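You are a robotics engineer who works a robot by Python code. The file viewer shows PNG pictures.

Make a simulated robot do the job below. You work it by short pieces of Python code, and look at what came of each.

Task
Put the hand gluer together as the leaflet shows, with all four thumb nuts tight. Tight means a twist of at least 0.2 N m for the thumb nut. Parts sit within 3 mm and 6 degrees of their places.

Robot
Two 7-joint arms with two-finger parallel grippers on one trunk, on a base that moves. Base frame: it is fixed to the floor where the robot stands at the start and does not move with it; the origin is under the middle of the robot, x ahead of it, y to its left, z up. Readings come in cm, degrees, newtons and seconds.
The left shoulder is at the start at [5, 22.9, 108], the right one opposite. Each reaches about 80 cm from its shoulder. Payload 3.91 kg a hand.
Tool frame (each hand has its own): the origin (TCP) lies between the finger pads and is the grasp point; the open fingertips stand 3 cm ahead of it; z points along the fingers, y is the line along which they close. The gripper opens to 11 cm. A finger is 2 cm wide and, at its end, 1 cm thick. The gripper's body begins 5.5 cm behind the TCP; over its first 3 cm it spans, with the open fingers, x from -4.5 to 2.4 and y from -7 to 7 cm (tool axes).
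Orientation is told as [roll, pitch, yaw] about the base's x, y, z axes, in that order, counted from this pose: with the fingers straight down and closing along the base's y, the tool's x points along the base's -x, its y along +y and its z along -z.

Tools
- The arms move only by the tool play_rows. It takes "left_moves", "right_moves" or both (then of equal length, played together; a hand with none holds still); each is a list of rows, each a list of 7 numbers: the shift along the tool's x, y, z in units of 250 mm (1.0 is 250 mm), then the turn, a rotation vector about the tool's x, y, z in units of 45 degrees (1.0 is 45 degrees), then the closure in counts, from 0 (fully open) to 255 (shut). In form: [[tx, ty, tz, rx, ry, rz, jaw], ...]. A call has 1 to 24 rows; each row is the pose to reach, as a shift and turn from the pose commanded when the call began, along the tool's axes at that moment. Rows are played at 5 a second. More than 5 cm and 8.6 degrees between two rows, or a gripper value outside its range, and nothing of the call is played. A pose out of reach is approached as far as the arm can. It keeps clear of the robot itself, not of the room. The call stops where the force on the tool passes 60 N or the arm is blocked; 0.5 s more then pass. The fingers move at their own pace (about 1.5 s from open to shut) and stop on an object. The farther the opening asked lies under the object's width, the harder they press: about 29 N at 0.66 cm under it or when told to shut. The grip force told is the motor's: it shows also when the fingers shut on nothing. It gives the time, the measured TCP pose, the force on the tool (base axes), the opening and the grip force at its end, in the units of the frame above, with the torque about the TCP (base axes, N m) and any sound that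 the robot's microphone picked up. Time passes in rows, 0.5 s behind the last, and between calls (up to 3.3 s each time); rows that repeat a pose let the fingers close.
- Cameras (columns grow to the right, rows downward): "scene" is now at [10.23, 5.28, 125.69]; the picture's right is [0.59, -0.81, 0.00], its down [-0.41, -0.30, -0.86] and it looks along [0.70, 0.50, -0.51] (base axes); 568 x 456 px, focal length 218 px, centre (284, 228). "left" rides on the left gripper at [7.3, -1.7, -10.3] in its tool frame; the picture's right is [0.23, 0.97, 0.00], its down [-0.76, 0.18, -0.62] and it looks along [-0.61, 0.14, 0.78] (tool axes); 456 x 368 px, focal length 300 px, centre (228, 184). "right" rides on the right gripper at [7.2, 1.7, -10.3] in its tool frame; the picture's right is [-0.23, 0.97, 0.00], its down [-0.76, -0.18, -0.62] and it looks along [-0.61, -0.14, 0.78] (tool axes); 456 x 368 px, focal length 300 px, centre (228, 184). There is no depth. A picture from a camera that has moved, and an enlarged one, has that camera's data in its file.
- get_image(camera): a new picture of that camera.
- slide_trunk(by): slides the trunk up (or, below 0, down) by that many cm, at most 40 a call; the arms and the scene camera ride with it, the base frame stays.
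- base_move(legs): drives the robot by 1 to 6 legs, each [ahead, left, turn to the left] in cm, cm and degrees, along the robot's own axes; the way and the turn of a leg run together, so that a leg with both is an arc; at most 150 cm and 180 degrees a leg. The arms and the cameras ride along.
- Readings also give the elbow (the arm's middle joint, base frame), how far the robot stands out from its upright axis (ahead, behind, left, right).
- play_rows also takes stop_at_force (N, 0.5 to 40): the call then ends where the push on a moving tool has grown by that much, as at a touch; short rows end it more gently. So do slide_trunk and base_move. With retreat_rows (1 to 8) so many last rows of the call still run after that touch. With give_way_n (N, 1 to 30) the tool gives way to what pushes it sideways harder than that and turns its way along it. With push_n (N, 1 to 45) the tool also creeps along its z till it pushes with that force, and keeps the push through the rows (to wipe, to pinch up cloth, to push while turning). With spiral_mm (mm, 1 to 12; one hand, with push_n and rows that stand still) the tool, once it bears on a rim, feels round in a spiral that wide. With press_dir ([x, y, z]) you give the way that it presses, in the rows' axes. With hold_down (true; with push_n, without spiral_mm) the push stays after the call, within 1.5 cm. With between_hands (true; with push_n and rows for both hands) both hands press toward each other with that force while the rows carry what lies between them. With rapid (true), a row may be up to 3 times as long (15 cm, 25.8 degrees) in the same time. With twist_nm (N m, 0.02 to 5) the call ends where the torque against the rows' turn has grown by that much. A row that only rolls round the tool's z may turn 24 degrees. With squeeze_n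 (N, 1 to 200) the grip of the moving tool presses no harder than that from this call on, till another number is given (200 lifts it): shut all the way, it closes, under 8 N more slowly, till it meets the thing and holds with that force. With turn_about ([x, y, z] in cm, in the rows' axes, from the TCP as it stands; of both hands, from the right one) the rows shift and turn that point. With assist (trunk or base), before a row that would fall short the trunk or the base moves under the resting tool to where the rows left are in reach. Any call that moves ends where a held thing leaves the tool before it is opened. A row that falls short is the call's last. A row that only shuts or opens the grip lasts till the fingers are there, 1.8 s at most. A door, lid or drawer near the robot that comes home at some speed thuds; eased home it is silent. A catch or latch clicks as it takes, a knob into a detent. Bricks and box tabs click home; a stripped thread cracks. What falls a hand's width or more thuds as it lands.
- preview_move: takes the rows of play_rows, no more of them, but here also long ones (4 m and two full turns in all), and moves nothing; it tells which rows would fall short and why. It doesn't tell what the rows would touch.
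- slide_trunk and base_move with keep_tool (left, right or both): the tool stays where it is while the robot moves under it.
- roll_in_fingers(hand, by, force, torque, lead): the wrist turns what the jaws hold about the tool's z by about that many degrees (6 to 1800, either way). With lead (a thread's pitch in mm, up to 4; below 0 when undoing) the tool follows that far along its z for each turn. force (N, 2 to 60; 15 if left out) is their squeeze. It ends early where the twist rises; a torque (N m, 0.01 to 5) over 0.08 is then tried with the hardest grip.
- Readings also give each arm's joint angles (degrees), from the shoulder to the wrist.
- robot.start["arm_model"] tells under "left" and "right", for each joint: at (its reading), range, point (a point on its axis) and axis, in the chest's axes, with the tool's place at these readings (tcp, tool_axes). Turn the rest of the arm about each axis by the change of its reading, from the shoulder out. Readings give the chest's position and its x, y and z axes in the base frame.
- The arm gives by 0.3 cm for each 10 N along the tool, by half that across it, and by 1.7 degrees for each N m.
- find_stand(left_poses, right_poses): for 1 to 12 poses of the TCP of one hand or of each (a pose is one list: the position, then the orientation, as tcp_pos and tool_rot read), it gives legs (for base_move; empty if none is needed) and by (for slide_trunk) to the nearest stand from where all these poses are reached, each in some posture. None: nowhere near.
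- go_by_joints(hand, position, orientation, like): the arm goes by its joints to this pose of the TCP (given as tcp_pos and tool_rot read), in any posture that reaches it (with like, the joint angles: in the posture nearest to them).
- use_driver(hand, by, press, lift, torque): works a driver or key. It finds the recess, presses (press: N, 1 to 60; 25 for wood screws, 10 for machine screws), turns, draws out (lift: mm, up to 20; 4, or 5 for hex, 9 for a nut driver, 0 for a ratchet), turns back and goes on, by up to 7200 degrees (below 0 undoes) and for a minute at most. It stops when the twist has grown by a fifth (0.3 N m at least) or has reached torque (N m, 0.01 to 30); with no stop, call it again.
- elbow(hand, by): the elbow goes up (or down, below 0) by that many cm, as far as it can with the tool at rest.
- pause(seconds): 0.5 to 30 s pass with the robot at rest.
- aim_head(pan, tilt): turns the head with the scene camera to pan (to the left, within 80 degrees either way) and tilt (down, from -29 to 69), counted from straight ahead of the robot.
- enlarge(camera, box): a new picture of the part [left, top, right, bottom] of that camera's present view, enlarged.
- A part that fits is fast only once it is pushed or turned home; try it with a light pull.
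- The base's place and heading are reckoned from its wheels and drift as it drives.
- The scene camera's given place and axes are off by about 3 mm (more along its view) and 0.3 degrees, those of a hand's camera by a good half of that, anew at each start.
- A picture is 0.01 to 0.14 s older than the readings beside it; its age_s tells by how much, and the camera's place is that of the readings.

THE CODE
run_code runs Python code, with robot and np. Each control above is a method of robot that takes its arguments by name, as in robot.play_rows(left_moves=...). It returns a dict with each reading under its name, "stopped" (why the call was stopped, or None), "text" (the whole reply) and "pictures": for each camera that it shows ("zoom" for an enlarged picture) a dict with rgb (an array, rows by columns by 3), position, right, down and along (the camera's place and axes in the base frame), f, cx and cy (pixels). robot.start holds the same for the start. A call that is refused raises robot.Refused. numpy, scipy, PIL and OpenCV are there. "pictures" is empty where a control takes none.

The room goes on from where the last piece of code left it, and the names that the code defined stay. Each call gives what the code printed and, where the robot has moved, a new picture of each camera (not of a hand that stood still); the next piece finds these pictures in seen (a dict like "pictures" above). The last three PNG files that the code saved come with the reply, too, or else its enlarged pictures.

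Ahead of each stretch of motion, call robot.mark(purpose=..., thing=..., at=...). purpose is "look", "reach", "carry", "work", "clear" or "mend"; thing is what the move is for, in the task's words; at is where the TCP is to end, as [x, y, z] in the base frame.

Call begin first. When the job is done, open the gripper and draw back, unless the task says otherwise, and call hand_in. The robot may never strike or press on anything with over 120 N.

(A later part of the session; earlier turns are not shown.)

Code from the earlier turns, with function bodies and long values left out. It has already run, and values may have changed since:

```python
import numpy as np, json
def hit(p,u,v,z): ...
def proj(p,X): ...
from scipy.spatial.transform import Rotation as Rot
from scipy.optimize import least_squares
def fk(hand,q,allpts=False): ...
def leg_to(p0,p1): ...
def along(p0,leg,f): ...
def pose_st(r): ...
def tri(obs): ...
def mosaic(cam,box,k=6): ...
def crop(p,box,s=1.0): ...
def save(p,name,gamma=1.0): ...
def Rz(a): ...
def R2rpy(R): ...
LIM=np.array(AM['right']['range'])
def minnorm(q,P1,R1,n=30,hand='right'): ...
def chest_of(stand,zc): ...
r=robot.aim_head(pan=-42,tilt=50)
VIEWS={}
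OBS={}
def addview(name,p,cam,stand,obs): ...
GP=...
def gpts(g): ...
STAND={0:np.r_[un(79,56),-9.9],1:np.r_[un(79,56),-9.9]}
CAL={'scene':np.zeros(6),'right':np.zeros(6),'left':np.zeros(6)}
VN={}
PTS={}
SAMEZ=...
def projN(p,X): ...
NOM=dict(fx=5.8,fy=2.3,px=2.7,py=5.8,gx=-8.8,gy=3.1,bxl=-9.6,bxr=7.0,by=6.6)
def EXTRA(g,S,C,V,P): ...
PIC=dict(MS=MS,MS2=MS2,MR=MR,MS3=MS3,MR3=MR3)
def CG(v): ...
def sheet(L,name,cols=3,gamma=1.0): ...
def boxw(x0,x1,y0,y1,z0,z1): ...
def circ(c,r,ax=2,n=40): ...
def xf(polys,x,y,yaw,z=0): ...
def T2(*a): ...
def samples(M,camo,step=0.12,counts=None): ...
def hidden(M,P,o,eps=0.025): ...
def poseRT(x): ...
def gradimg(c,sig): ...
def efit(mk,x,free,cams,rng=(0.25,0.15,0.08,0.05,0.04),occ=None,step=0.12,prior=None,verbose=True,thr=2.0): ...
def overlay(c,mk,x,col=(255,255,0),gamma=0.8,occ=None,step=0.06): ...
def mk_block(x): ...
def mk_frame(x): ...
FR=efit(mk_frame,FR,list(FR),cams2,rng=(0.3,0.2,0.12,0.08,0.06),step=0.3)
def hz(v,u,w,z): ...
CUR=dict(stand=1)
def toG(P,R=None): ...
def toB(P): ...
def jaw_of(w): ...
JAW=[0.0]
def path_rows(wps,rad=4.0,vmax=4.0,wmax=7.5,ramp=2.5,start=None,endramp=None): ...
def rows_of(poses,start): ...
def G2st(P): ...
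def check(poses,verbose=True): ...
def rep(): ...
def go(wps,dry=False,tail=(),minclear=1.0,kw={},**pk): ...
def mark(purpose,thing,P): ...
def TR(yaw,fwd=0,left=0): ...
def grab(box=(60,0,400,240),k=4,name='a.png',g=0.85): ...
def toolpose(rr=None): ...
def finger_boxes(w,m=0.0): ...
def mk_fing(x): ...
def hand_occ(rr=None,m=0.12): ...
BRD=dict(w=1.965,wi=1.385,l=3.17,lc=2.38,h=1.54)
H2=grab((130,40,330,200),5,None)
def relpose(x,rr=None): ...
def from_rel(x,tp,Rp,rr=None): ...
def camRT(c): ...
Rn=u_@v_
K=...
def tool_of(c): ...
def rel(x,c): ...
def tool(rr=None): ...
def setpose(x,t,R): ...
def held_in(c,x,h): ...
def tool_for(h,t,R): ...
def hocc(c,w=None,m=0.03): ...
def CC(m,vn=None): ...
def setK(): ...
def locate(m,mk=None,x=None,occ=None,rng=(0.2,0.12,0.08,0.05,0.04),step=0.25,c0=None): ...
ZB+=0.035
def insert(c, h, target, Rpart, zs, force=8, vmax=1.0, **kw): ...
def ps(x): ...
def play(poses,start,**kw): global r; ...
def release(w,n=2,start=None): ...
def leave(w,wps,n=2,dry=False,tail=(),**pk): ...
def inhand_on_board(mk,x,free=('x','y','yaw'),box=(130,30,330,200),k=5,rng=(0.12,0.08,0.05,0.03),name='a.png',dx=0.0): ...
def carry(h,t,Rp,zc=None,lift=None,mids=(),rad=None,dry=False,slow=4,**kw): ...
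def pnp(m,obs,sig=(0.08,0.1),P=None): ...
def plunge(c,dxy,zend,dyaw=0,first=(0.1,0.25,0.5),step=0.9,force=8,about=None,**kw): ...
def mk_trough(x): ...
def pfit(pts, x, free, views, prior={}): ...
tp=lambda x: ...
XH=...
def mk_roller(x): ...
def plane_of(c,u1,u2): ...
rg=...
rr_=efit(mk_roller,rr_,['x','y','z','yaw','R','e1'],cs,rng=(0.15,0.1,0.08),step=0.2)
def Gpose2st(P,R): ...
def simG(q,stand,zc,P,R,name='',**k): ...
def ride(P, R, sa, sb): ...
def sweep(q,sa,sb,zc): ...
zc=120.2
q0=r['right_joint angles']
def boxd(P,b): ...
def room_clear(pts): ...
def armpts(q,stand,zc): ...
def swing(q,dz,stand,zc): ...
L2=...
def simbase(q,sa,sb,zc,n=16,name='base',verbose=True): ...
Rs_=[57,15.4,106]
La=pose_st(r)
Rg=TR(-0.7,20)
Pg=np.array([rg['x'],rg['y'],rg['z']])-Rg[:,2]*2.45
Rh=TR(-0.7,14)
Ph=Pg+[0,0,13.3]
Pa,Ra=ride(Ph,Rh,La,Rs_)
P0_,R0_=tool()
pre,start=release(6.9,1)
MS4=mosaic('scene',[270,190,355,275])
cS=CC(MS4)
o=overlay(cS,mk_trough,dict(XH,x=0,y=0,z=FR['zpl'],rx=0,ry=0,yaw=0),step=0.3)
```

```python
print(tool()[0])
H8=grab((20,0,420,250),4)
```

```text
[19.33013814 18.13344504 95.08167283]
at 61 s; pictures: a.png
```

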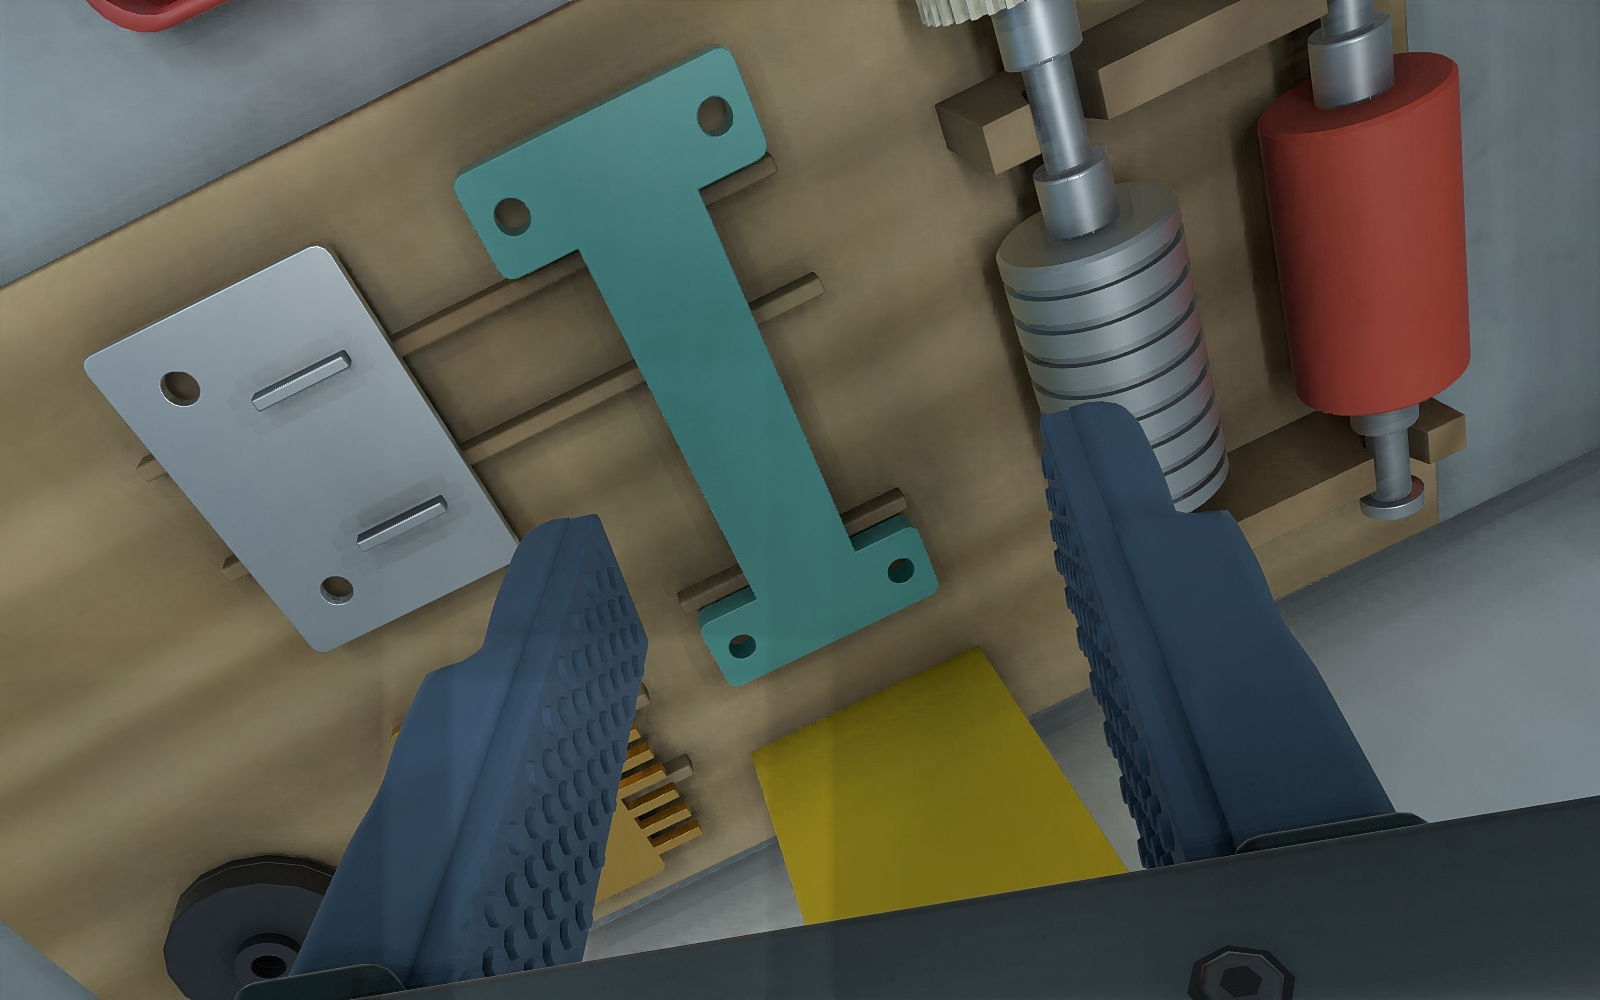

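```python
addview('H8',H8,'right',1,dict(tabH1=(180,388),tabH2=(337,589.5),brFL=(512.5,216.5),brBL=(714.5,116),brFR=(742.5,646),brBR=(900.5,570),wheel=(268,966))); PIC['H8']=H8
for k in STAND: STAND[k]=np.r_[STAND[k][:3],0.0]
def camG(p,cal,sd,vn=None):
    R=np.c_[p['right'],p['down'],p['along']]; u,_,vt=np.linalg.svd(R); R=u@vt; o=np.array(p['position'],float)
    c=cal if vn is None else cal+vn
    o=o+R@c[:3]; R=R@Rot.from_rotvec(np.radians(c[3:])).as_matrix()
    Q=Rz(-sd[2]); o=Q@(o-[sd[0],sd[1],sd[3]]); R=Q@R
    d=dict(p); d.update(position=o,right=R[:,0],down=R[:,1],along=R[:,2]); return d
def toG(P,R=None):
    sd=STAND[CUR['stand']]; Q=Rz(-sd[2]); Pg=Q@(np.array(P,float)-[sd[0],sd[1],sd[3]])
    return Pg if R is None else (Pg,Q@R)
def toB(P):
    sd=STAND[CUR['stand']]; return Rz(sd[2])@np.array(P,float)+[sd[0],sd[1],sd[3]]
import inspect
def BA(verbose=True,sv=(0.05,0.06)):
    gk=list(GP); free=sorted({n for o in OBS.values() for n in o if n not in gpts(GP)})
    for n in free:
        if n not in PTS:
            L=[(camG(VIEWS[v]['p'],CAL[VIEWS[v]['cam']],STAND[VIEWS[v]['stand']]),*OBS[v][n]) for v in OBS if n in OBS[v]]
            PTS[n]=tri(L)[0] if len(L)>1 else hit(L[0][0],L[0][1],L[0][2],78)
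    sk=sorted({w['stand'] for w in VIEWS.values()}); vk=list(VIEWS); ck=['scene','right']
    x0=np.concatenate([[GP[k] for k in gk]]+[STAND[k] for k in sk]+[CAL[k] for k in ck]+[VN.get(v,np.zeros(6)) for v in vk]+[PTS[n] for n in free])
    def unpack(x):
        i=len(gk); g=dict(zip(gk,x[:i])); S={};C={};V={};P=gpts(g)
        for k in sk: S[k]=x[i:i+4]; i+=4
        for k in ck: C[k]=x[i:i+6]; i+=6
        for k in vk: V[k]=x[i:i+6]; i+=6
        for k in free: P[k]=x[i:i+3]; i+=3
        return g,S,C,V,P
    def res(x,det=False):
        g,S,C,V,P=unpack(x); out=[]; D={}
        for v in vk:
            w=VIEWS[v]; c=camG(w['p'],C[w['cam']],S[w['stand']],V[v]); ns=list(OBS[v])
            e=projN(c,[P[n] for n in ns])-np.array([OBS[v][n] for n in ns]); D[v]=dict(zip(ns,e)); out.append(e.ravel()/w.get('sig',0.8))
            out.append(V[v]/np.r_[[sv[0]]*3,[sv[1]]*3])
        out.append(C['scene']/np.r_[0.3,0.3,0.5,0.3,0.3,0.3]); out.append(C['right']/np.r_[0.17,0.17,0.25,0.17,0.17,0.17])
        for grp in SAMEZ:
            z=np.array([P[n][2] for n in grp if n in P]); out.append((z-z.mean())/0.02)
        out.append(np.array([P[n][2]-PTS[n][2] for n in free])/5)
        out.append(np.array([(g[k]-v)/0.005 for k,v in NOM.items()])); out.append(np.array([(S[k][3]-S[1][3])/0.02 for k in sk]))
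        return D if det else np.concatenate(out)
    sol=least_squares(res,x0,loss='soft_l1',f_scale=2,x_scale='jac',max_nfev=25)
    g,S,C,V,P=unpack(sol.x); GP.update(g); STAND.update(S); CAL.update(C); VN.update(V); PTS.update({k:np.array(v) for k,v in P.items()})
    D=res(sol.x,True); cov=np.linalg.pinv(sol.jac.T@sol.jac); sg=unpack(np.sqrt(np.diag(cov)))
    if verbose:
        print({k:round(float(v),3) for k,v in GP.items() if k not in NOM})
        for k in sk: print('stand',k,STAND[k].round(3),sg[1][k].round(3))
        for k in ck: print('cal',k,CAL[k].round(3),sg[2][k].round(3))
        for v in vk:
            e=np.array(list(D[v].values())); print(v,'rms %.2f'%np.sqrt((e**2).mean()),VN[v].round(2),{n:x.round(1).tolist() for n,x in D[v].items() if np.abs(x).max()>2.5*VIEWS[v].get('sig',0.8)})
NOM['zf']=91.04
CALold=CAL['right'].copy()
BA()
for n in PTS:
    if n not in gpts(GP) and not n.startswith('tr'): print(n,PTS[n].round(2),end='; ')
```

```text
{'zb': 90.54, 'zp': 83.6, 'zs': 84.037, 'zg': 83.541, 'zbolt': 77.43}
stand 0 [ 8.6842e+01  4.2763e+01 -1.0169e+01 -1.5000e-02] [0.06  0.064 0.114 0.181]
stand 1 [ 8.6701e+01  4.2438e+01 -1.0415e+01 -6.0000e-03] [0.038 0.036 0.102 0.18 ]
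cal scene [-0.164 -0.307  0.072 -0.125  0.123 -0.383] [0.094 0.132 0.145 0.069 0.085 0.085]
cal right [ 0.045  0.035  0.241 -0.026 -0.036  0.226] [0.042 0.109 0.148 0.048 0.069 0.084]
MS rms 0.51 [ 0.   -0.01  0.03  0.01 -0.   -0.02] {}
MR rms 0.62 [-0.01  0.02 -0.06  0.03 -0.03 -0.01] {'trBL': [-2.0, -0.8]}
MS2 rms 0.45 [-0.01 -0.01 -0.01  0.02  0.02 -0.01] {}
MS3 rms 0.56 [ 0.    0.01 -0.01 -0.03 -0.01  0.02] {}
MR3 rms 0.53 [-0.03 -0.01 -0.05 -0.02 -0.06  0.01] {}
H3 rms 0.56 [ 0.02 -0.    0.04 -0.04  0.11 -0.01] {}
H6 rms 0.67 [ 0.03  0.01  0.03  0.02 -0.03  0.06] {}
H7 rms 0.67 [ 0.01  0.    0.02 -0.01  0.04 -0.02] {}
H8 rms 0.16 [-0.01 -0.01  0.02  0.01 -0.01 -0.01] {}
brBL [17.23 20.68 78.47]; brBR [28.84 20.57 78.46]; brFL [17.19 16.09 78.47]; brFR [28.8  15.98 78.47]; combH1 [28.12  8.07 78.07]; combH2 [33.53  8.01 78.07]; nutA [-17.94  11.78  78.72]; nutB [-23.03   9.36  78.72]; nutC [-27.02  17.12  78.72]; nutD [-27.44   0.84  78.73]; spr1 [-23.77   3.91  78.83]; spr2 [-22.82  -7.45  78.83]; tabH1 [17.31  8.18 78.08]; tabH2 [22.71  8.13 78.06]; wheel [31.17  0.13 78.81];
at 61 s; pictures: none, as the robot has not moved
```

```python
def setK():
    K['R']=Rn@Rot.from_rotvec(np.radians(CAL['right'][3:])).as_matrix(); K['o']=np.array([7.30,1.70,-10.43])+Rn@CAL['right'][:3]
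    c=CC(H2); x=efit(mk_block,dict(BRD,x=-15.65,y=17.37,z=ZB,yaw=-25.1),['x','y','yaw'],[c],rng=(0.12,0.08,0.05,0.03),occ=hocc(c,1.95))
    y=rel(x,c)[0]; print('block in hand',y); K['o'][1]-=y[1]; print(K['o'])
ZB=77.0
setK()
cs2=[CG(v) for v in ('MS','MS2','MS3','H8')]
oc8=hocc(CG('H8'),m=0.2); occ8=lambda c_,W: oc8(c_,W) if c_ is cs2[3] else np.zeros(len(W),bool)
rg=efit(mk_roller,rg,['x','y','z','yaw','R','L','rc','c1','rs','c2'],cs2,rng=(0.15,0.1,0.07),step=0.2,occ=occ8)
rr_=efit(mk_roller,dict(rr_,**{k:rg[k] for k in ('rc','c1','rs','c2')}),['x','y','z','yaw','R','L','e1'],cs2,rng=(0.15,0.1,0.07),step=0.2,occ=occ8)
def base_to(S,**kw):
    global r
    c_=sweep(r['right_joint angles'],pose_st(r),S,r['chest position'][2]); print('sweep clear',c_); assert c_>2 or kw
    r=robot.base_move(legs=[[float(x) for x in leg_to(pose_st(r),S)]],**kw)
    n=max(STAND)+1; STAND[n]=STAND[CUR['stand']].copy(); CUR['stand']=n; rep(); print(np.round(pose_st(r),1))
base_to(Rs_)
H9=grab((20,0,420,250),3)
```

```text
{'x': -15.653, 'y': 17.384, 'yaw': -24.884} n 100 med 0.62
block in hand [-0.27686499  0.04199049  3.53245597]
[  7.11677604   1.66188479 -10.26313531]
{'x': 25.618, 'y': 27.042, 'z': 79.656, 'yaw': -0.68, 'R': 1.997, 'L': 3.335, 'rc': 0.796, 'c1': 4.699, 'rs': 0.498, 'c2': 6.903} n 1799 med 0.50
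{'x': 25.693, 'y': 33.483, 'z': 79.636, 'yaw': -0.611, 'R': 1.992, 'L': 3.367, 'e1': 7.33} n 1815 med 0.64
sweep clear 6.108218717259902
t 63.5 G [25.93 26.05 94.96] rpy [13.8  0.2 -0.5] F [0.5, -0.5, 0.7] M [0.01, 0.0, -0.02] w 5.23 gf 0.0 | stop: None
   q [62.6, 64.6, -55.7, 47.2, -103.6, 75.1, -93.3] elbow [100.4  46.9 114.6] chest z 120.28
[ 57.2  15.3 105.7]
at 63 s; pictures: scene, right, left, a.png
```

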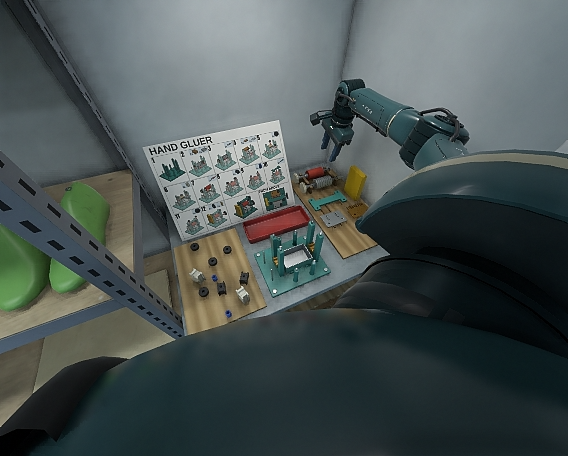

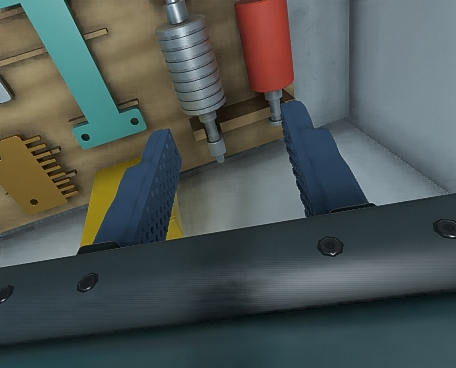

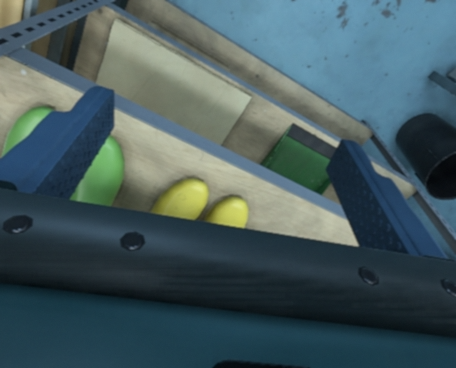

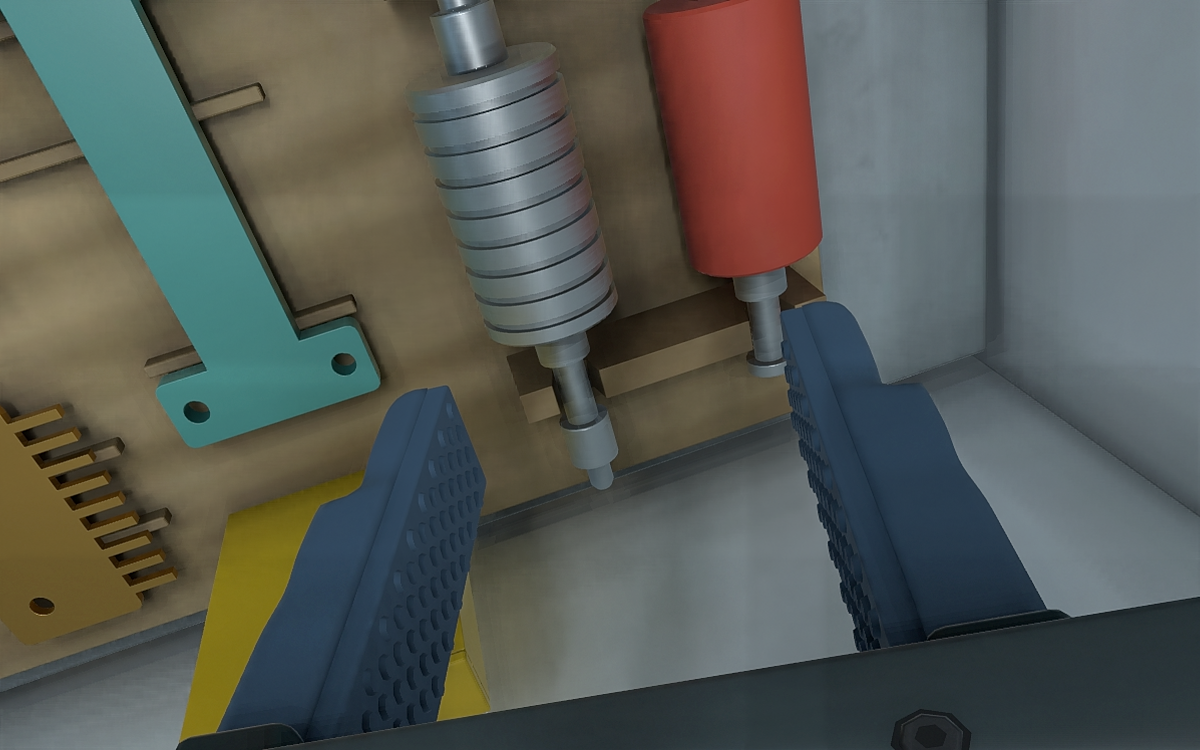

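```python
def shift_stand(x):
    # the G frame is found at (x,y,yaw) in the present G frame
    sd=STAND[CUR['stand']]; p=toB([x['x'],x['y'],0]); STAND[CUR['stand']]=np.array([p[0],p[1],sd[2]+x['yaw'],sd[3]])
def scene_mosaic(X=(-1,0,82),rad=13):
    c0=CC(dict(robot.get_image(camera='scene')['pictures']['scene'],cam='scene')); u=proj(c0,X); h=rad*c0['f']/((np.array(X)-c0['position'])@c0['along'])
    return mosaic('scene',[u[0]-h,u[1]-h,u[0]+h,u[1]+h])
def register(name=None,mk=None):
    m=scene_mosaic(); c=CC(m); x=efit(mk or mk_frame,dict(FR,x=0,y=0,yaw=0),['x','y','yaw'],[c],rng=(0.6,0.4,0.25,0.15,0.08,0.06),step=0.3)
    shift_stand(x)
    if name: save(crop(overlay(CC(m),mk or mk_frame,FR,step=0.3),[0,0,m['rgb'].shape[1],m['rgb'].shape[0]],1.5),name)
    return m
MS5=register('a.png')
c=pnp(H9,dict(brFR=(196.5,411.5),brBR=(343.5,364),combH2=(41.5,606)),sig=(0.15,0.1))
x=efit(mk_roller,rg,['x','y','yaw'],[CC(H9)],rng=(0.2,0.12,0.07,0.05),step=0.2,occ=hocc(c,m=0.2))
x2=efit(mk_roller,rg,['x','y','yaw'],[c],rng=(0.2,0.12,0.07,0.05),step=0.2,occ=hocc(c,m=0.2))
x2=efit(mk_roller,x2,['e1','rt'],[c],rng=(0.1,0.07,0.05),step=0.1,occ=hocc(c,m=0.2))
Z=grab((190,110,250,175),6,None); cz=dict(c,rgb=Z['rgb'],f=Z['f'],cx=Z['cx'],cy=Z['cy']); sheet([crop(overlay(cz,mk_roller,x2),[0,0,360,390],1.6),crop(cz,[0,0,360,390],1.6)],'b.png',2,0.8)
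```

```text
{'x': 0.194, 'y': -0.061, 'yaw': -0.207} n 1013 med 0.37
pnp [ 0.07  0.05  0.06 -0.01  0.01  0.01] {'brFR': [0.3, 0.3], 'brBR': [-0.1, -0.1], 'combH2': [-0.2, -0.2]}
{'x': 25.509, 'y': 26.988, 'yaw': -0.51} n 291 med 0.39
{'x': 25.608, 'y': 27.041, 'yaw': -0.51} n 292 med 0.38
{'e1': 8.918, 'rt': 0.392} n 580 med 0.39
at 63 s; pictures: a.png, b.png
```

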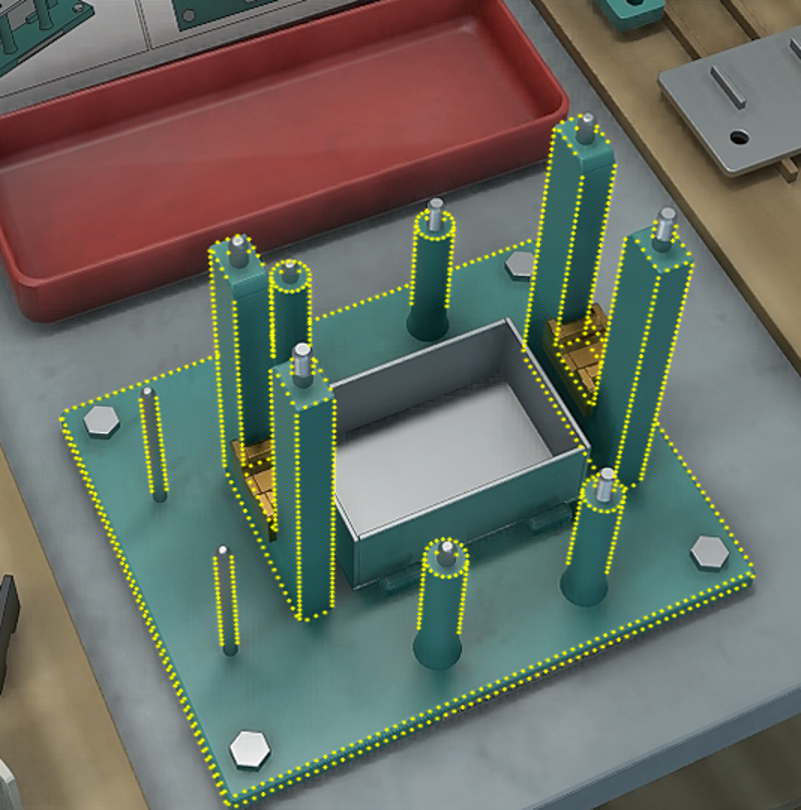

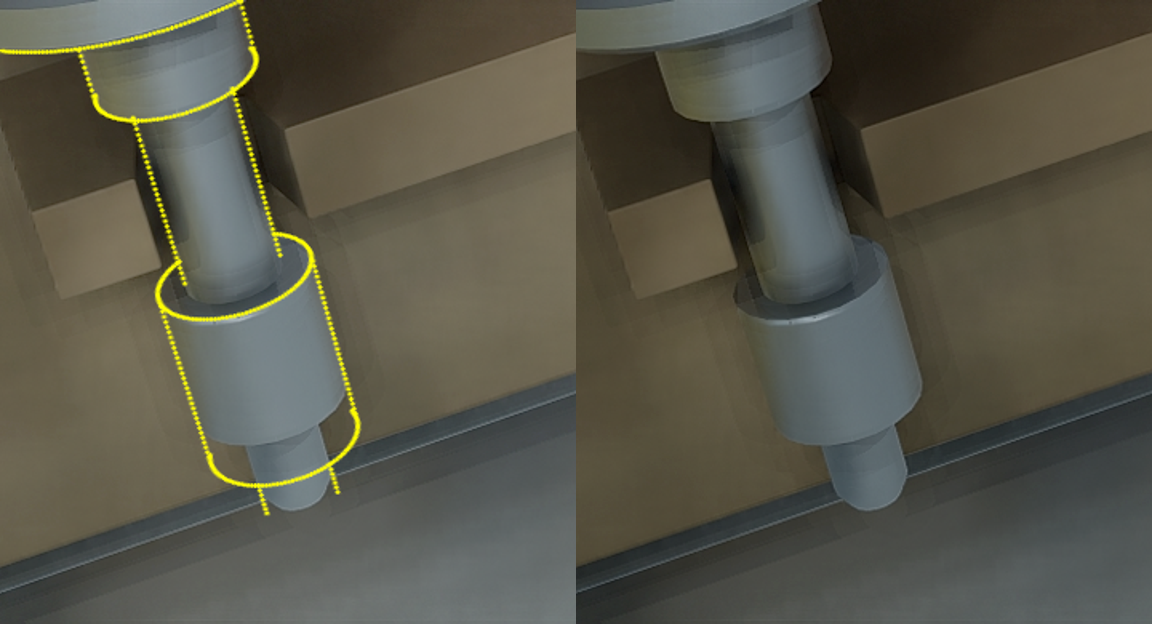

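```python
rg=dict(x2,e1=8.3,e2=9.5,rt=0.4)
Rg=Rz(rg['yaw'])@TR(0,20); Pg=np.array([rg['x'],rg['y'],rg['z']])-Rg[:,2]*2.42
go([(Pg-Rg[:,2]*4.5,Rg,jaw_of(5.2)),(Pg,Rg,jaw_of(5.0))],rad=[2,1],endramp=4,start=tool_of(c),tail=[jaw_of(3.0)])
print(Pg)
m=grab((80,0,380,240),3,None); c=CC(m)
x=efit(mk_roller,rg,['x','y','z'],[c],rng=(0.25,0.15,0.08,0.05),step=0.15,occ=hocc(c,m=0.1)); HELD=rel(x,c); XH=x
print(HELD[0],Rot.from_matrix(HELD[1]).as_euler('xyz',degrees=True)); save(overlay(c,mk_roller,x,occ=hocc(c),step=0.1),'a.png')
```

```text
plan: rows 8 clear 3.5 margin 36 reach 58.9 q [ 48.  58. -56.  38. -98.  53. -98.] elbow [ 99.  47. 109.]
t 65.7 G [25.61 26.24 81.9 ] rpy [20.  -0.  -0.3] F [-0.2, -0.6, 0.5] M [-0.03, 0.03, -0.03] w 3.95 gf 27.0 | stop: None
   q [48.5, 57.6, -55.4, 37.6, -98.4, 52.5, -98.8] elbow [ 98.8  47.  109.1] chest z 120.28
 ! right joints allow a turn about the tool's z of: [270.0, -70.0]
[25.60088076 26.21374649 81.93002639]
{'x': 25.562, 'y': 27.052, 'z': 79.52} n 209 med 0.95
[ 0.05325602 -0.05258407  2.51771915] [ 1.59997163e+02  1.26898201e-02 -1.79822541e+02]
at 66 s; pictures: scene, right, a.png
```

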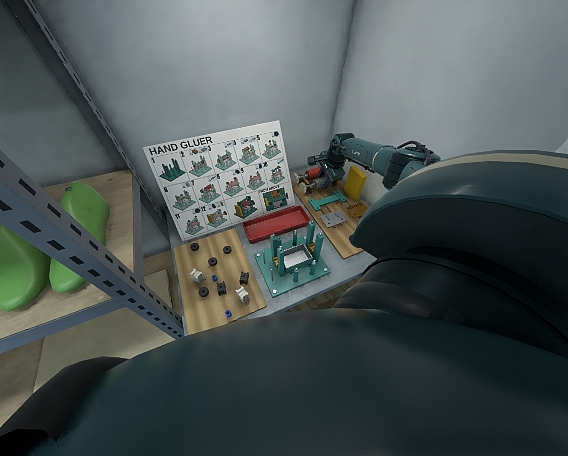

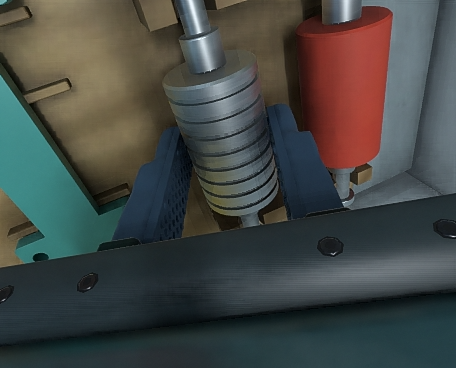

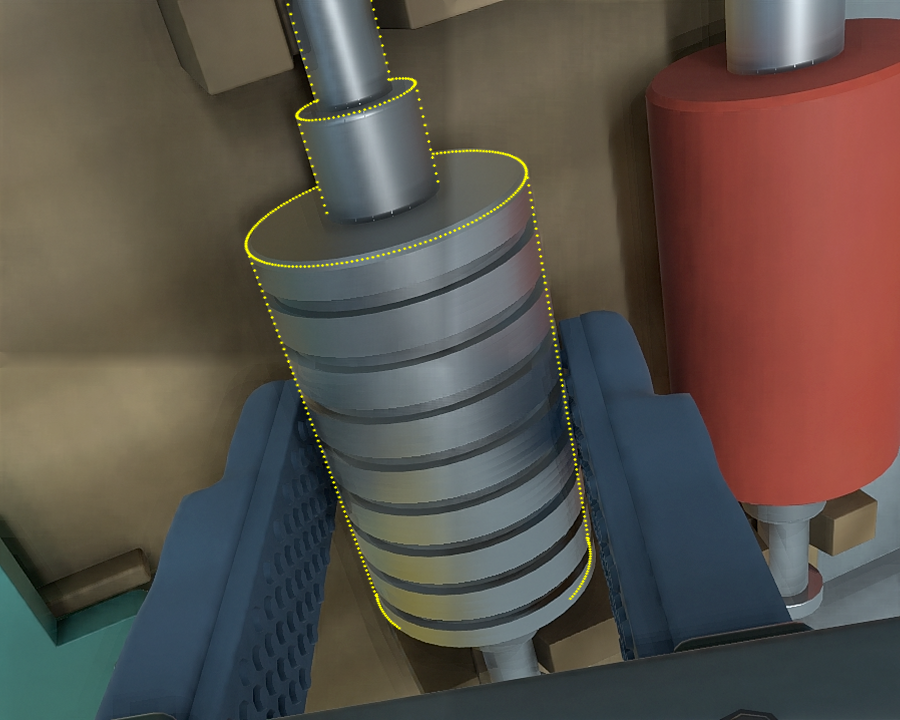

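```python
mark('carry','grooved roller',[0,0,83.8])
P0_,R0_=tool(); Rh=Rz(-0.5)@TR(0,14)
go([(P0_+[0,0,3],R0_),(P0_+[0,-0.2,14.2],Rh)],rad=[1,1],ramp=4,endramp=2.5)
m=grab((80,0,380,240),3,None); c=CC(m); x=held_in(c,XH,HELD); save(overlay(c,mk_roller,x,occ=hocc(c),step=0.1),'a.png')
```

```text
plan: rows 7 clear 4.8 margin 37 reach 58.8 q [  63.   66.  -56.   49. -104.   76.  -92.] elbow [101.  47. 115.]
t 67.6 G [25.45 25.95 96.16] rpy [14.1  0.2 -0.6] F [0.6, 0.0, -2.9] M [-0.03, -0.02, 0.01] w 3.93 gf 27.0 | stop: None
   q [63.3, 66.0, -55.8, 49.7, -103.6, 76.1, -91.8] elbow [101.4  46.5 115.1] chest z 120.28
 ! right joints allow a turn about the tool's z of: [260.0, -80.0]
at 68 s; pictures: scene, right, a.png
```

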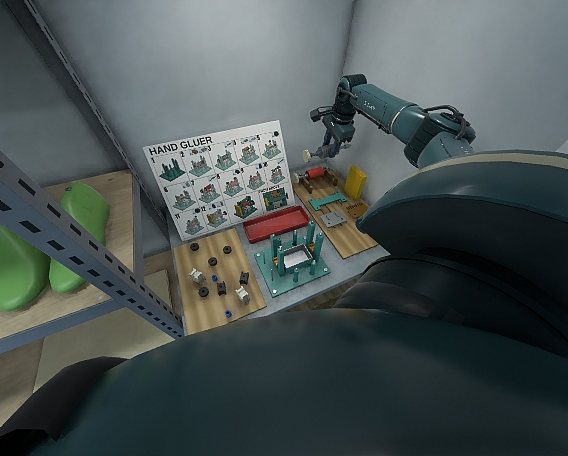

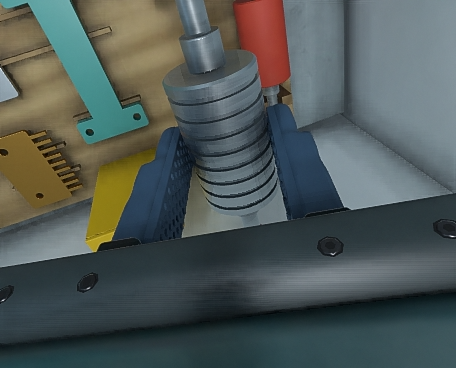

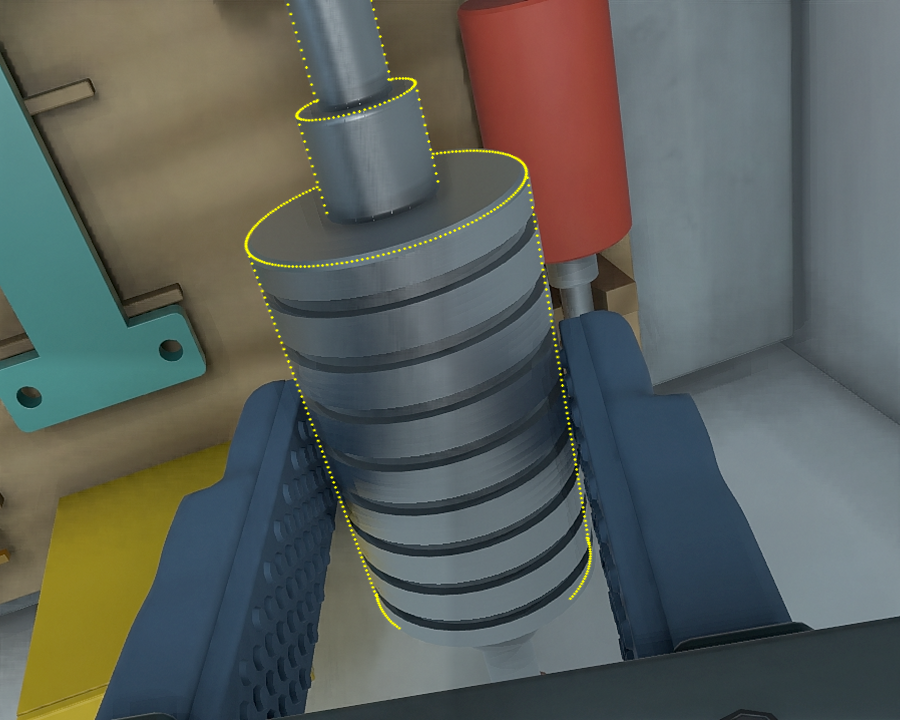

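```python
L2=[43,15.4,103]
base_to(L2)
MS6=register()
P0_,R0_=tool()
HELD=(HELD[0],HELD[1]); 
def roller_tool(h,t,lean=0):
    # tool pose with the roller's axis along X at t, and the given lean of the fingers
    ax=h[1][:,0]; R=TR(0,lean); a=R@ax; v=np.cross(a,[1,0,0]); R=Rot.from_rotvec(v/np.linalg.norm(v)*np.arcsin(np.linalg.norm(v))).as_matrix()@R
    return np.array(t,float)-R@h[0],R
Pt,Rt=roller_tool(HELD,[0,0,91.9]); print(Pt,R2rpy(Rt))
poses,start=path_rows([(np.r_[Pt[:2],Pt[2]+2.2],Rt),(Pt+[0,0,0.9],Rt)],rad=[1.0,1]); poses+=[(Pt+[0,0,d],Rt,JAW[0]) for d in (0.4,0.1,0)]
check(poses); play(poses,start)
m=grab((0,0,456,240),3)
```

```text
sweep clear 5.182904202103497
t 69.6 G [14.46 23.5  96.17] rpy [14.   0.1 -3.2] F [0.8, 0.7, -3.2] M [0.0, -0.03, 0.0] w 3.93 gf 27.3 | stop: None
   q [63.2, 65.9, -55.8, 49.7, -103.6, 76.1, -91.8] elbow [ 88.3  44.9 114.9] chest z 120.24
[ 43.1  15.7 103.3]
{'x': -0.047, 'y': 0.091, 'yaw': 0.018} n 976 med 0.41
[5.36505225e-02 5.27496283e-02 9.44177073e+01] [1.96517943e-05 1.26898201e-02 1.77459406e-01]
plan: rows 13 clear 3.0 margin 24 reach 56.5 q [ 47.  97. -63. 119. -94.  73. -51.] elbow [ 95.  32. 122.]
t 72.5 G [-1.200e-01  3.000e-02  9.428e+01] rpy [0.2 0.2 0.1] F [-0.3, 0.2, -4.3] M [0.01, -0.01, 0.0] w 3.93 gf 26.7 | stop: None
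   q [44.7, 97.0, -62.0, 119.5, -94.2, 72.4, -51.2] elbow [ 94.8  32.  122.4] chest z 120.35
 ! right joints allow a turn about the tool's z of: [220.0, -120.0]
at 73 s; pictures: scene, right, left, a.png
```

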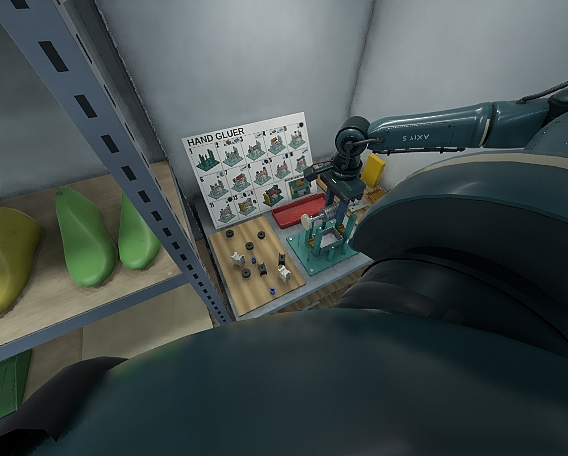

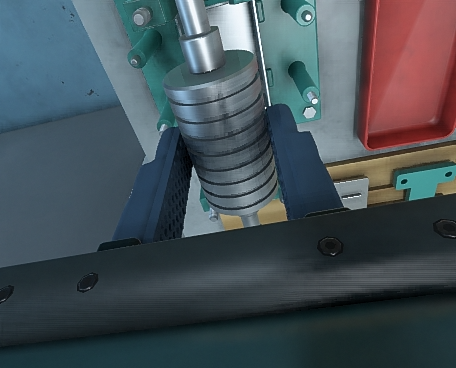

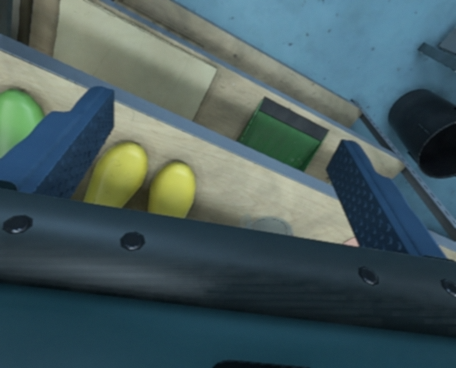

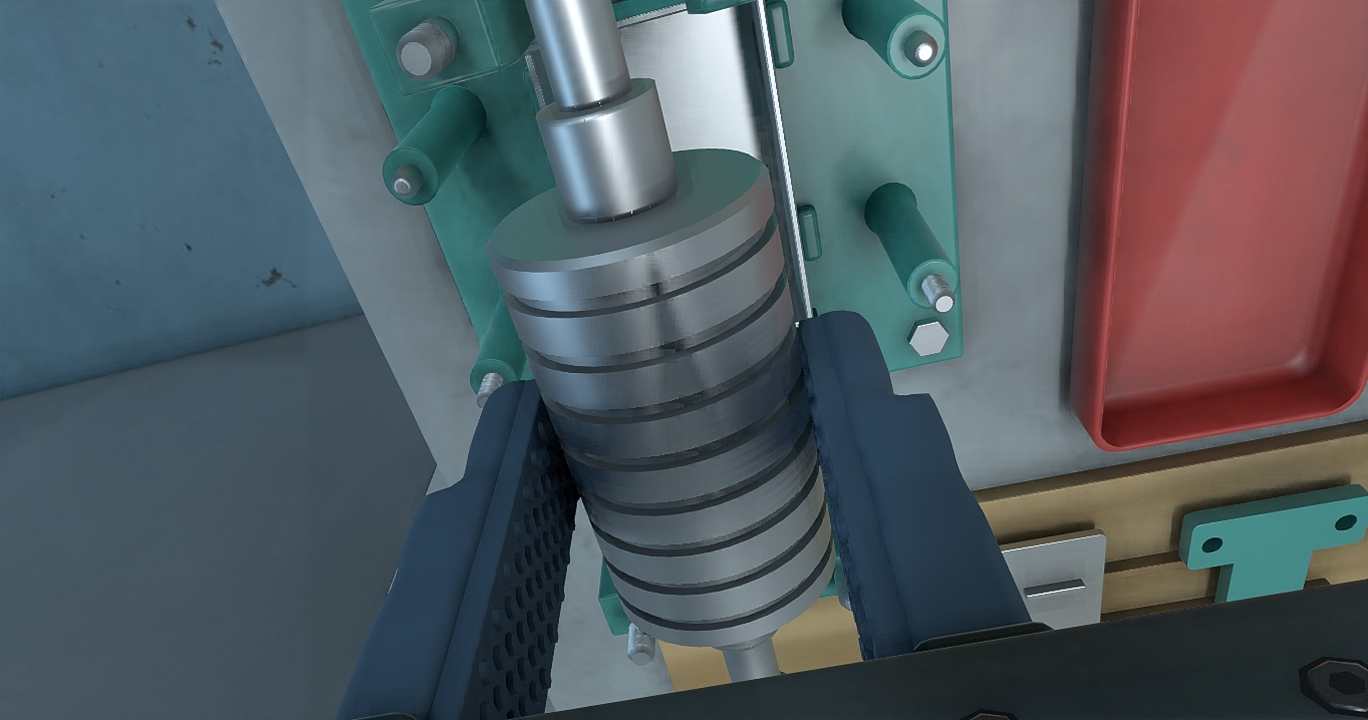

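```python
o10=dict(fFL=(416,59),tL=(402,186),cL=(926,50),cR=(944,302),boltBR=(929,338),brFL=(1212,545),brBL=(1346,522))
c=pnp(m,o10); addview('H10',m,'right',CUR['stand'],o10); PIC['H10']=m
xh=held_in(c,XH,HELD); print(ps(xh))
x6=efit(mk_roller,xh,['x','y','z','ry','yaw'],[c],rng=(0.08,0.05,0.04),step=0.15,occ=hocc(c,m=0.1))
start=tool_of(c); Pt,Rt=roller_tool(HELD,[0,0,82.7])
poses,start=path_rows([(np.r_[Pt[:2],start[0][2]-1.5],Rt),(Pt+[0,0,0.9],Rt)],rad=[0.5,1],vmax=2.5,start=start); poses+=[(Pt+[0,0,d],Rt,JAW[0]) for d in (0.4,0.1,0)]
check(poses); play(poses,start)
m=grab((0,0,456,240),3)
```

```text
pnp [-0.03 -0.06 -0.01 -0.14 -0.01  0.09] {'fFL': [0.0, -0.9], 'tL': [0.2, -0.3], 'cL': [-0.8, 1.2], 'cR': [0.2, 0.9], 'boltBR': [-0.2, 0.1], 'brFL': [0.7, -0.5], 'brBL': [-0.1, 0.1]}
{'x': -0.207, 'y': -0.032, 'z': 91.755, 'rx': -19.749, 'ry': 0.073, 'yaw': -0.111}
{'x': -0.249, 'y': 0.023, 'z': 91.918, 'ry': 1.017, 'yaw': 0.282} n 252 med 0.58
plan: rows 9 clear 3.2 margin 25 reach 37.3 q [  38.   89.  -69.  112. -104.   61.  -49.] elbow [ 94.  35. 119.]
t 74.6 G [ 0.09 -0.   85.14] rpy [ 0.  -0.3  0.1] F [-0.7, 0.6, -3.8] M [-0.02, -0.05, 0.04] w 3.93 gf 27.2 | stop: None
   q [37.1, 89.3, -68.4, 112.5, -104.0, 61.8, -48.9] elbow [ 94.   34.3 119. ] chest z 120.35
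 ! right joints allow a turn about the tool's z of: [220.0, -120.0]
at 75 s; pictures: scene, right, a.png
```

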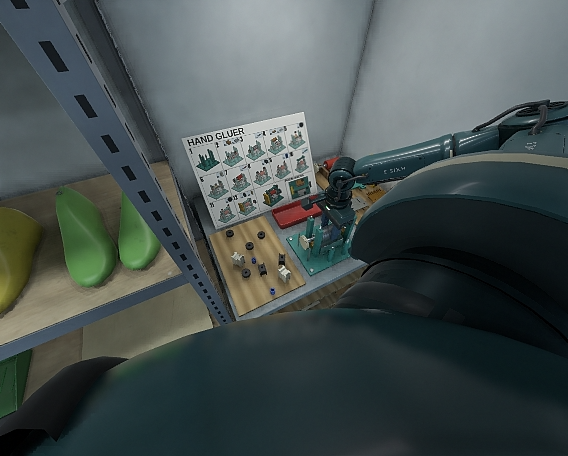

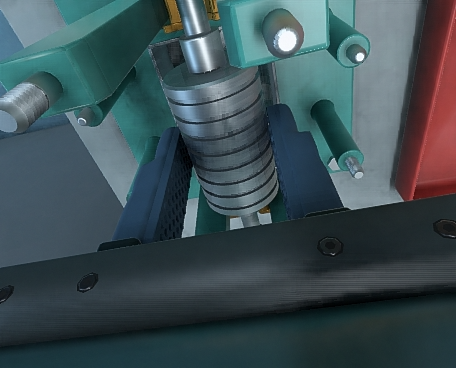

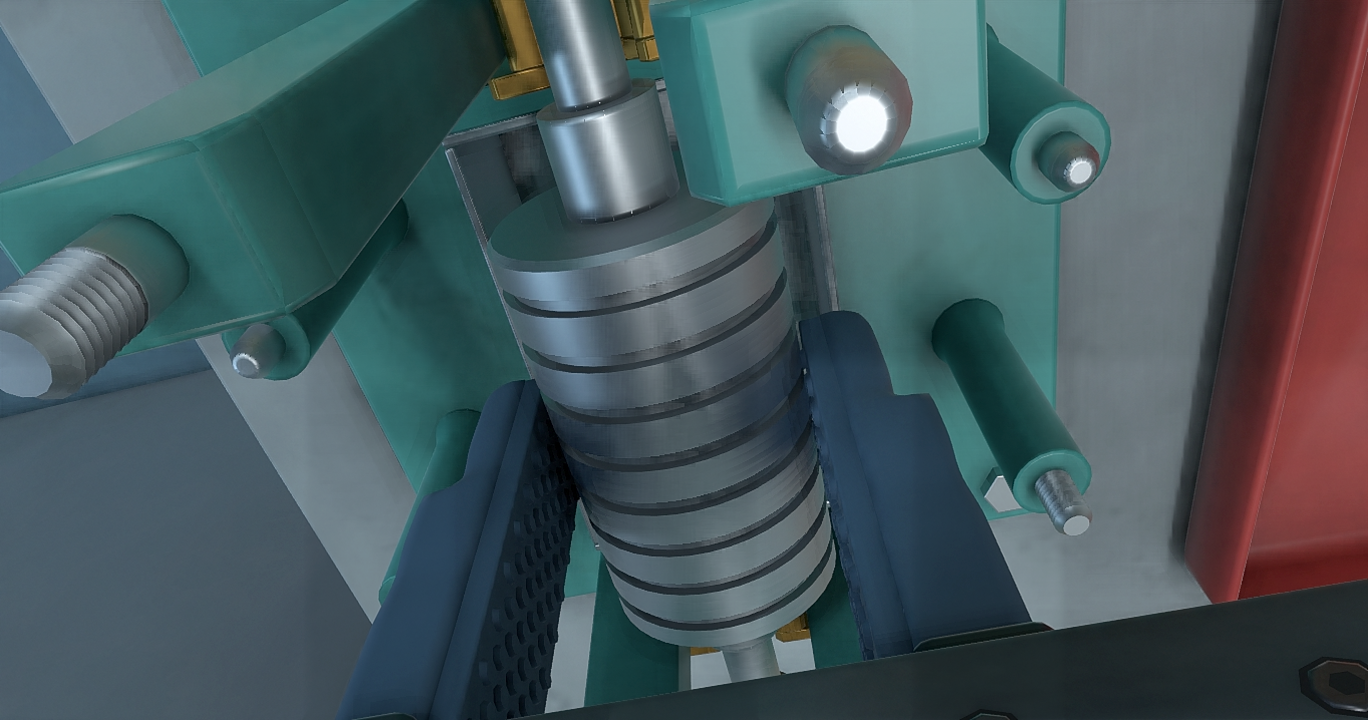

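```python
o11=dict(fBL=(861,123),tL=(245,364),cL=(1079,173),cR=(1076,525.5),fFL=(12,364))
c=pnp(m,o11); addview('H11',m,'right',CUR['stand'],o11); PIC['H11']=m
xh=held_in(c,XH,HELD); print(ps(xh))
x6=efit(mk_roller,xh,['x','y','z'],[c],rng=(0.06,0.04,0.03),step=0.15,occ=hocc(c,m=0.1))
ztop=FR['zfl']+1.56
print('left block inner flange corner (top)',hit(c,494,100,ztop),hit(c,489,80,ztop),hit(c,645,61,ztop))
print('right block outer flange',hit(c,692,655,ztop),hit(c,810,640,ztop))
Z=grab((150,0,240,80),6,None); cz=dict(c,rgb=Z['rgb'],f=Z['f'],cx=Z['cx'],cy=Z['cy'])
o=overlay(cz,mk_roller,xh); o=overlay(o,mk_block,dict(BRD,x=-5.8,y=0,z=FR['zfl']),(0,255,255),1)
Z=grab((210,180,300,240),6,None); cz2=dict(c,rgb=Z['rgb'],f=Z['f'],cx=Z['cx'],cy=Z['cy'])
o2=overlay(cz2,mk_roller,xh); o2=overlay(o2,mk_block,dict(BRD,x=5.8,y=0,z=FR['zfl']),(0,255,255),1)
sheet([o,o2],'a.png',2)
```

```text
pnp [ 0.02 -0.02 -0.09  0.06 -0.    0.02] {'fBL': [0.3, 1.9], 'tL': [0.9, 1.2], 'cL': [0.1, -1.3], 'cR': [-0.6, -0.3], 'fFL': [-0.5, -1.1]}
{'x': -0.03, 'y': -0.016, 'z': 82.676, 'rx': -19.957, 'ry': -0.251, 'yaw': -0.107}
{'x': -0.028, 'y': -0.025, 'z': 82.672} n 156 med 0.93
left block inner flange corner (top) [-4.813656   -1.57852896 81.43666825] [-5.07141616 -1.55502127 81.43666825] [-4.7990243   0.63275516 81.43666825]
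right block outer flange [ 6.69496749 -1.33563435 81.43666825] [ 6.84336118  1.25230178 81.43666825]
at 75 s; pictures: a.png
```

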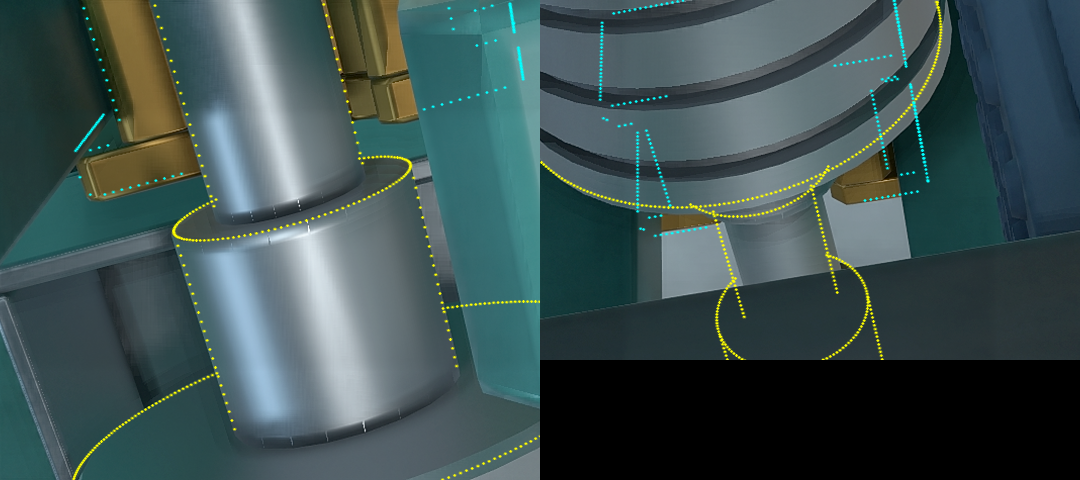

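```python
z0=tool_of(c)[0][2]; zend=z0-(xh['z']-81.0)
plunge(c,(0.04,0.0),zend,first=(0.1,0.3,0.6),step=0.3,force=5)
print('axis z',tool()[0][2]-HELD[0][2])
m=grab((0,0,456,240),3)
```

```text
plan: rows 7 clear 3.8 margin 32 reach 38.0 q [  36.   87.  -70.  111. -106.   60.  -48.] elbow [ 94.  35. 118.]
t 76.8 G [ 0.19 -0.13 83.85] rpy [-0.1 -0.2  0.1] F [-0.2, -0.1, -2.2] M [0.03, 0.02, 0.0] w 3.93 gf 26.9 | stop: stopped in row 7 (right hand): the force on the tool changed by as much as was asked; the commanded pose now lies on the row's line, as far along as the tool got
   q [35.9, 88.0, -69.2, 110.9, -105.1, 60.0, -48.9] elbow [ 93.9  34.8 118.3] chest z 120.35
 ! right joints allow a turn about the tool's z of: [220.0, -120.0]
 ! stopped in row 7 (right hand): the force on the tool changed by as much as was asked; the commanded pose now lies on the row's line, as far along as the tool got
axis z 81.33467571908454
at 77 s; pictures: scene, right, a.png
```

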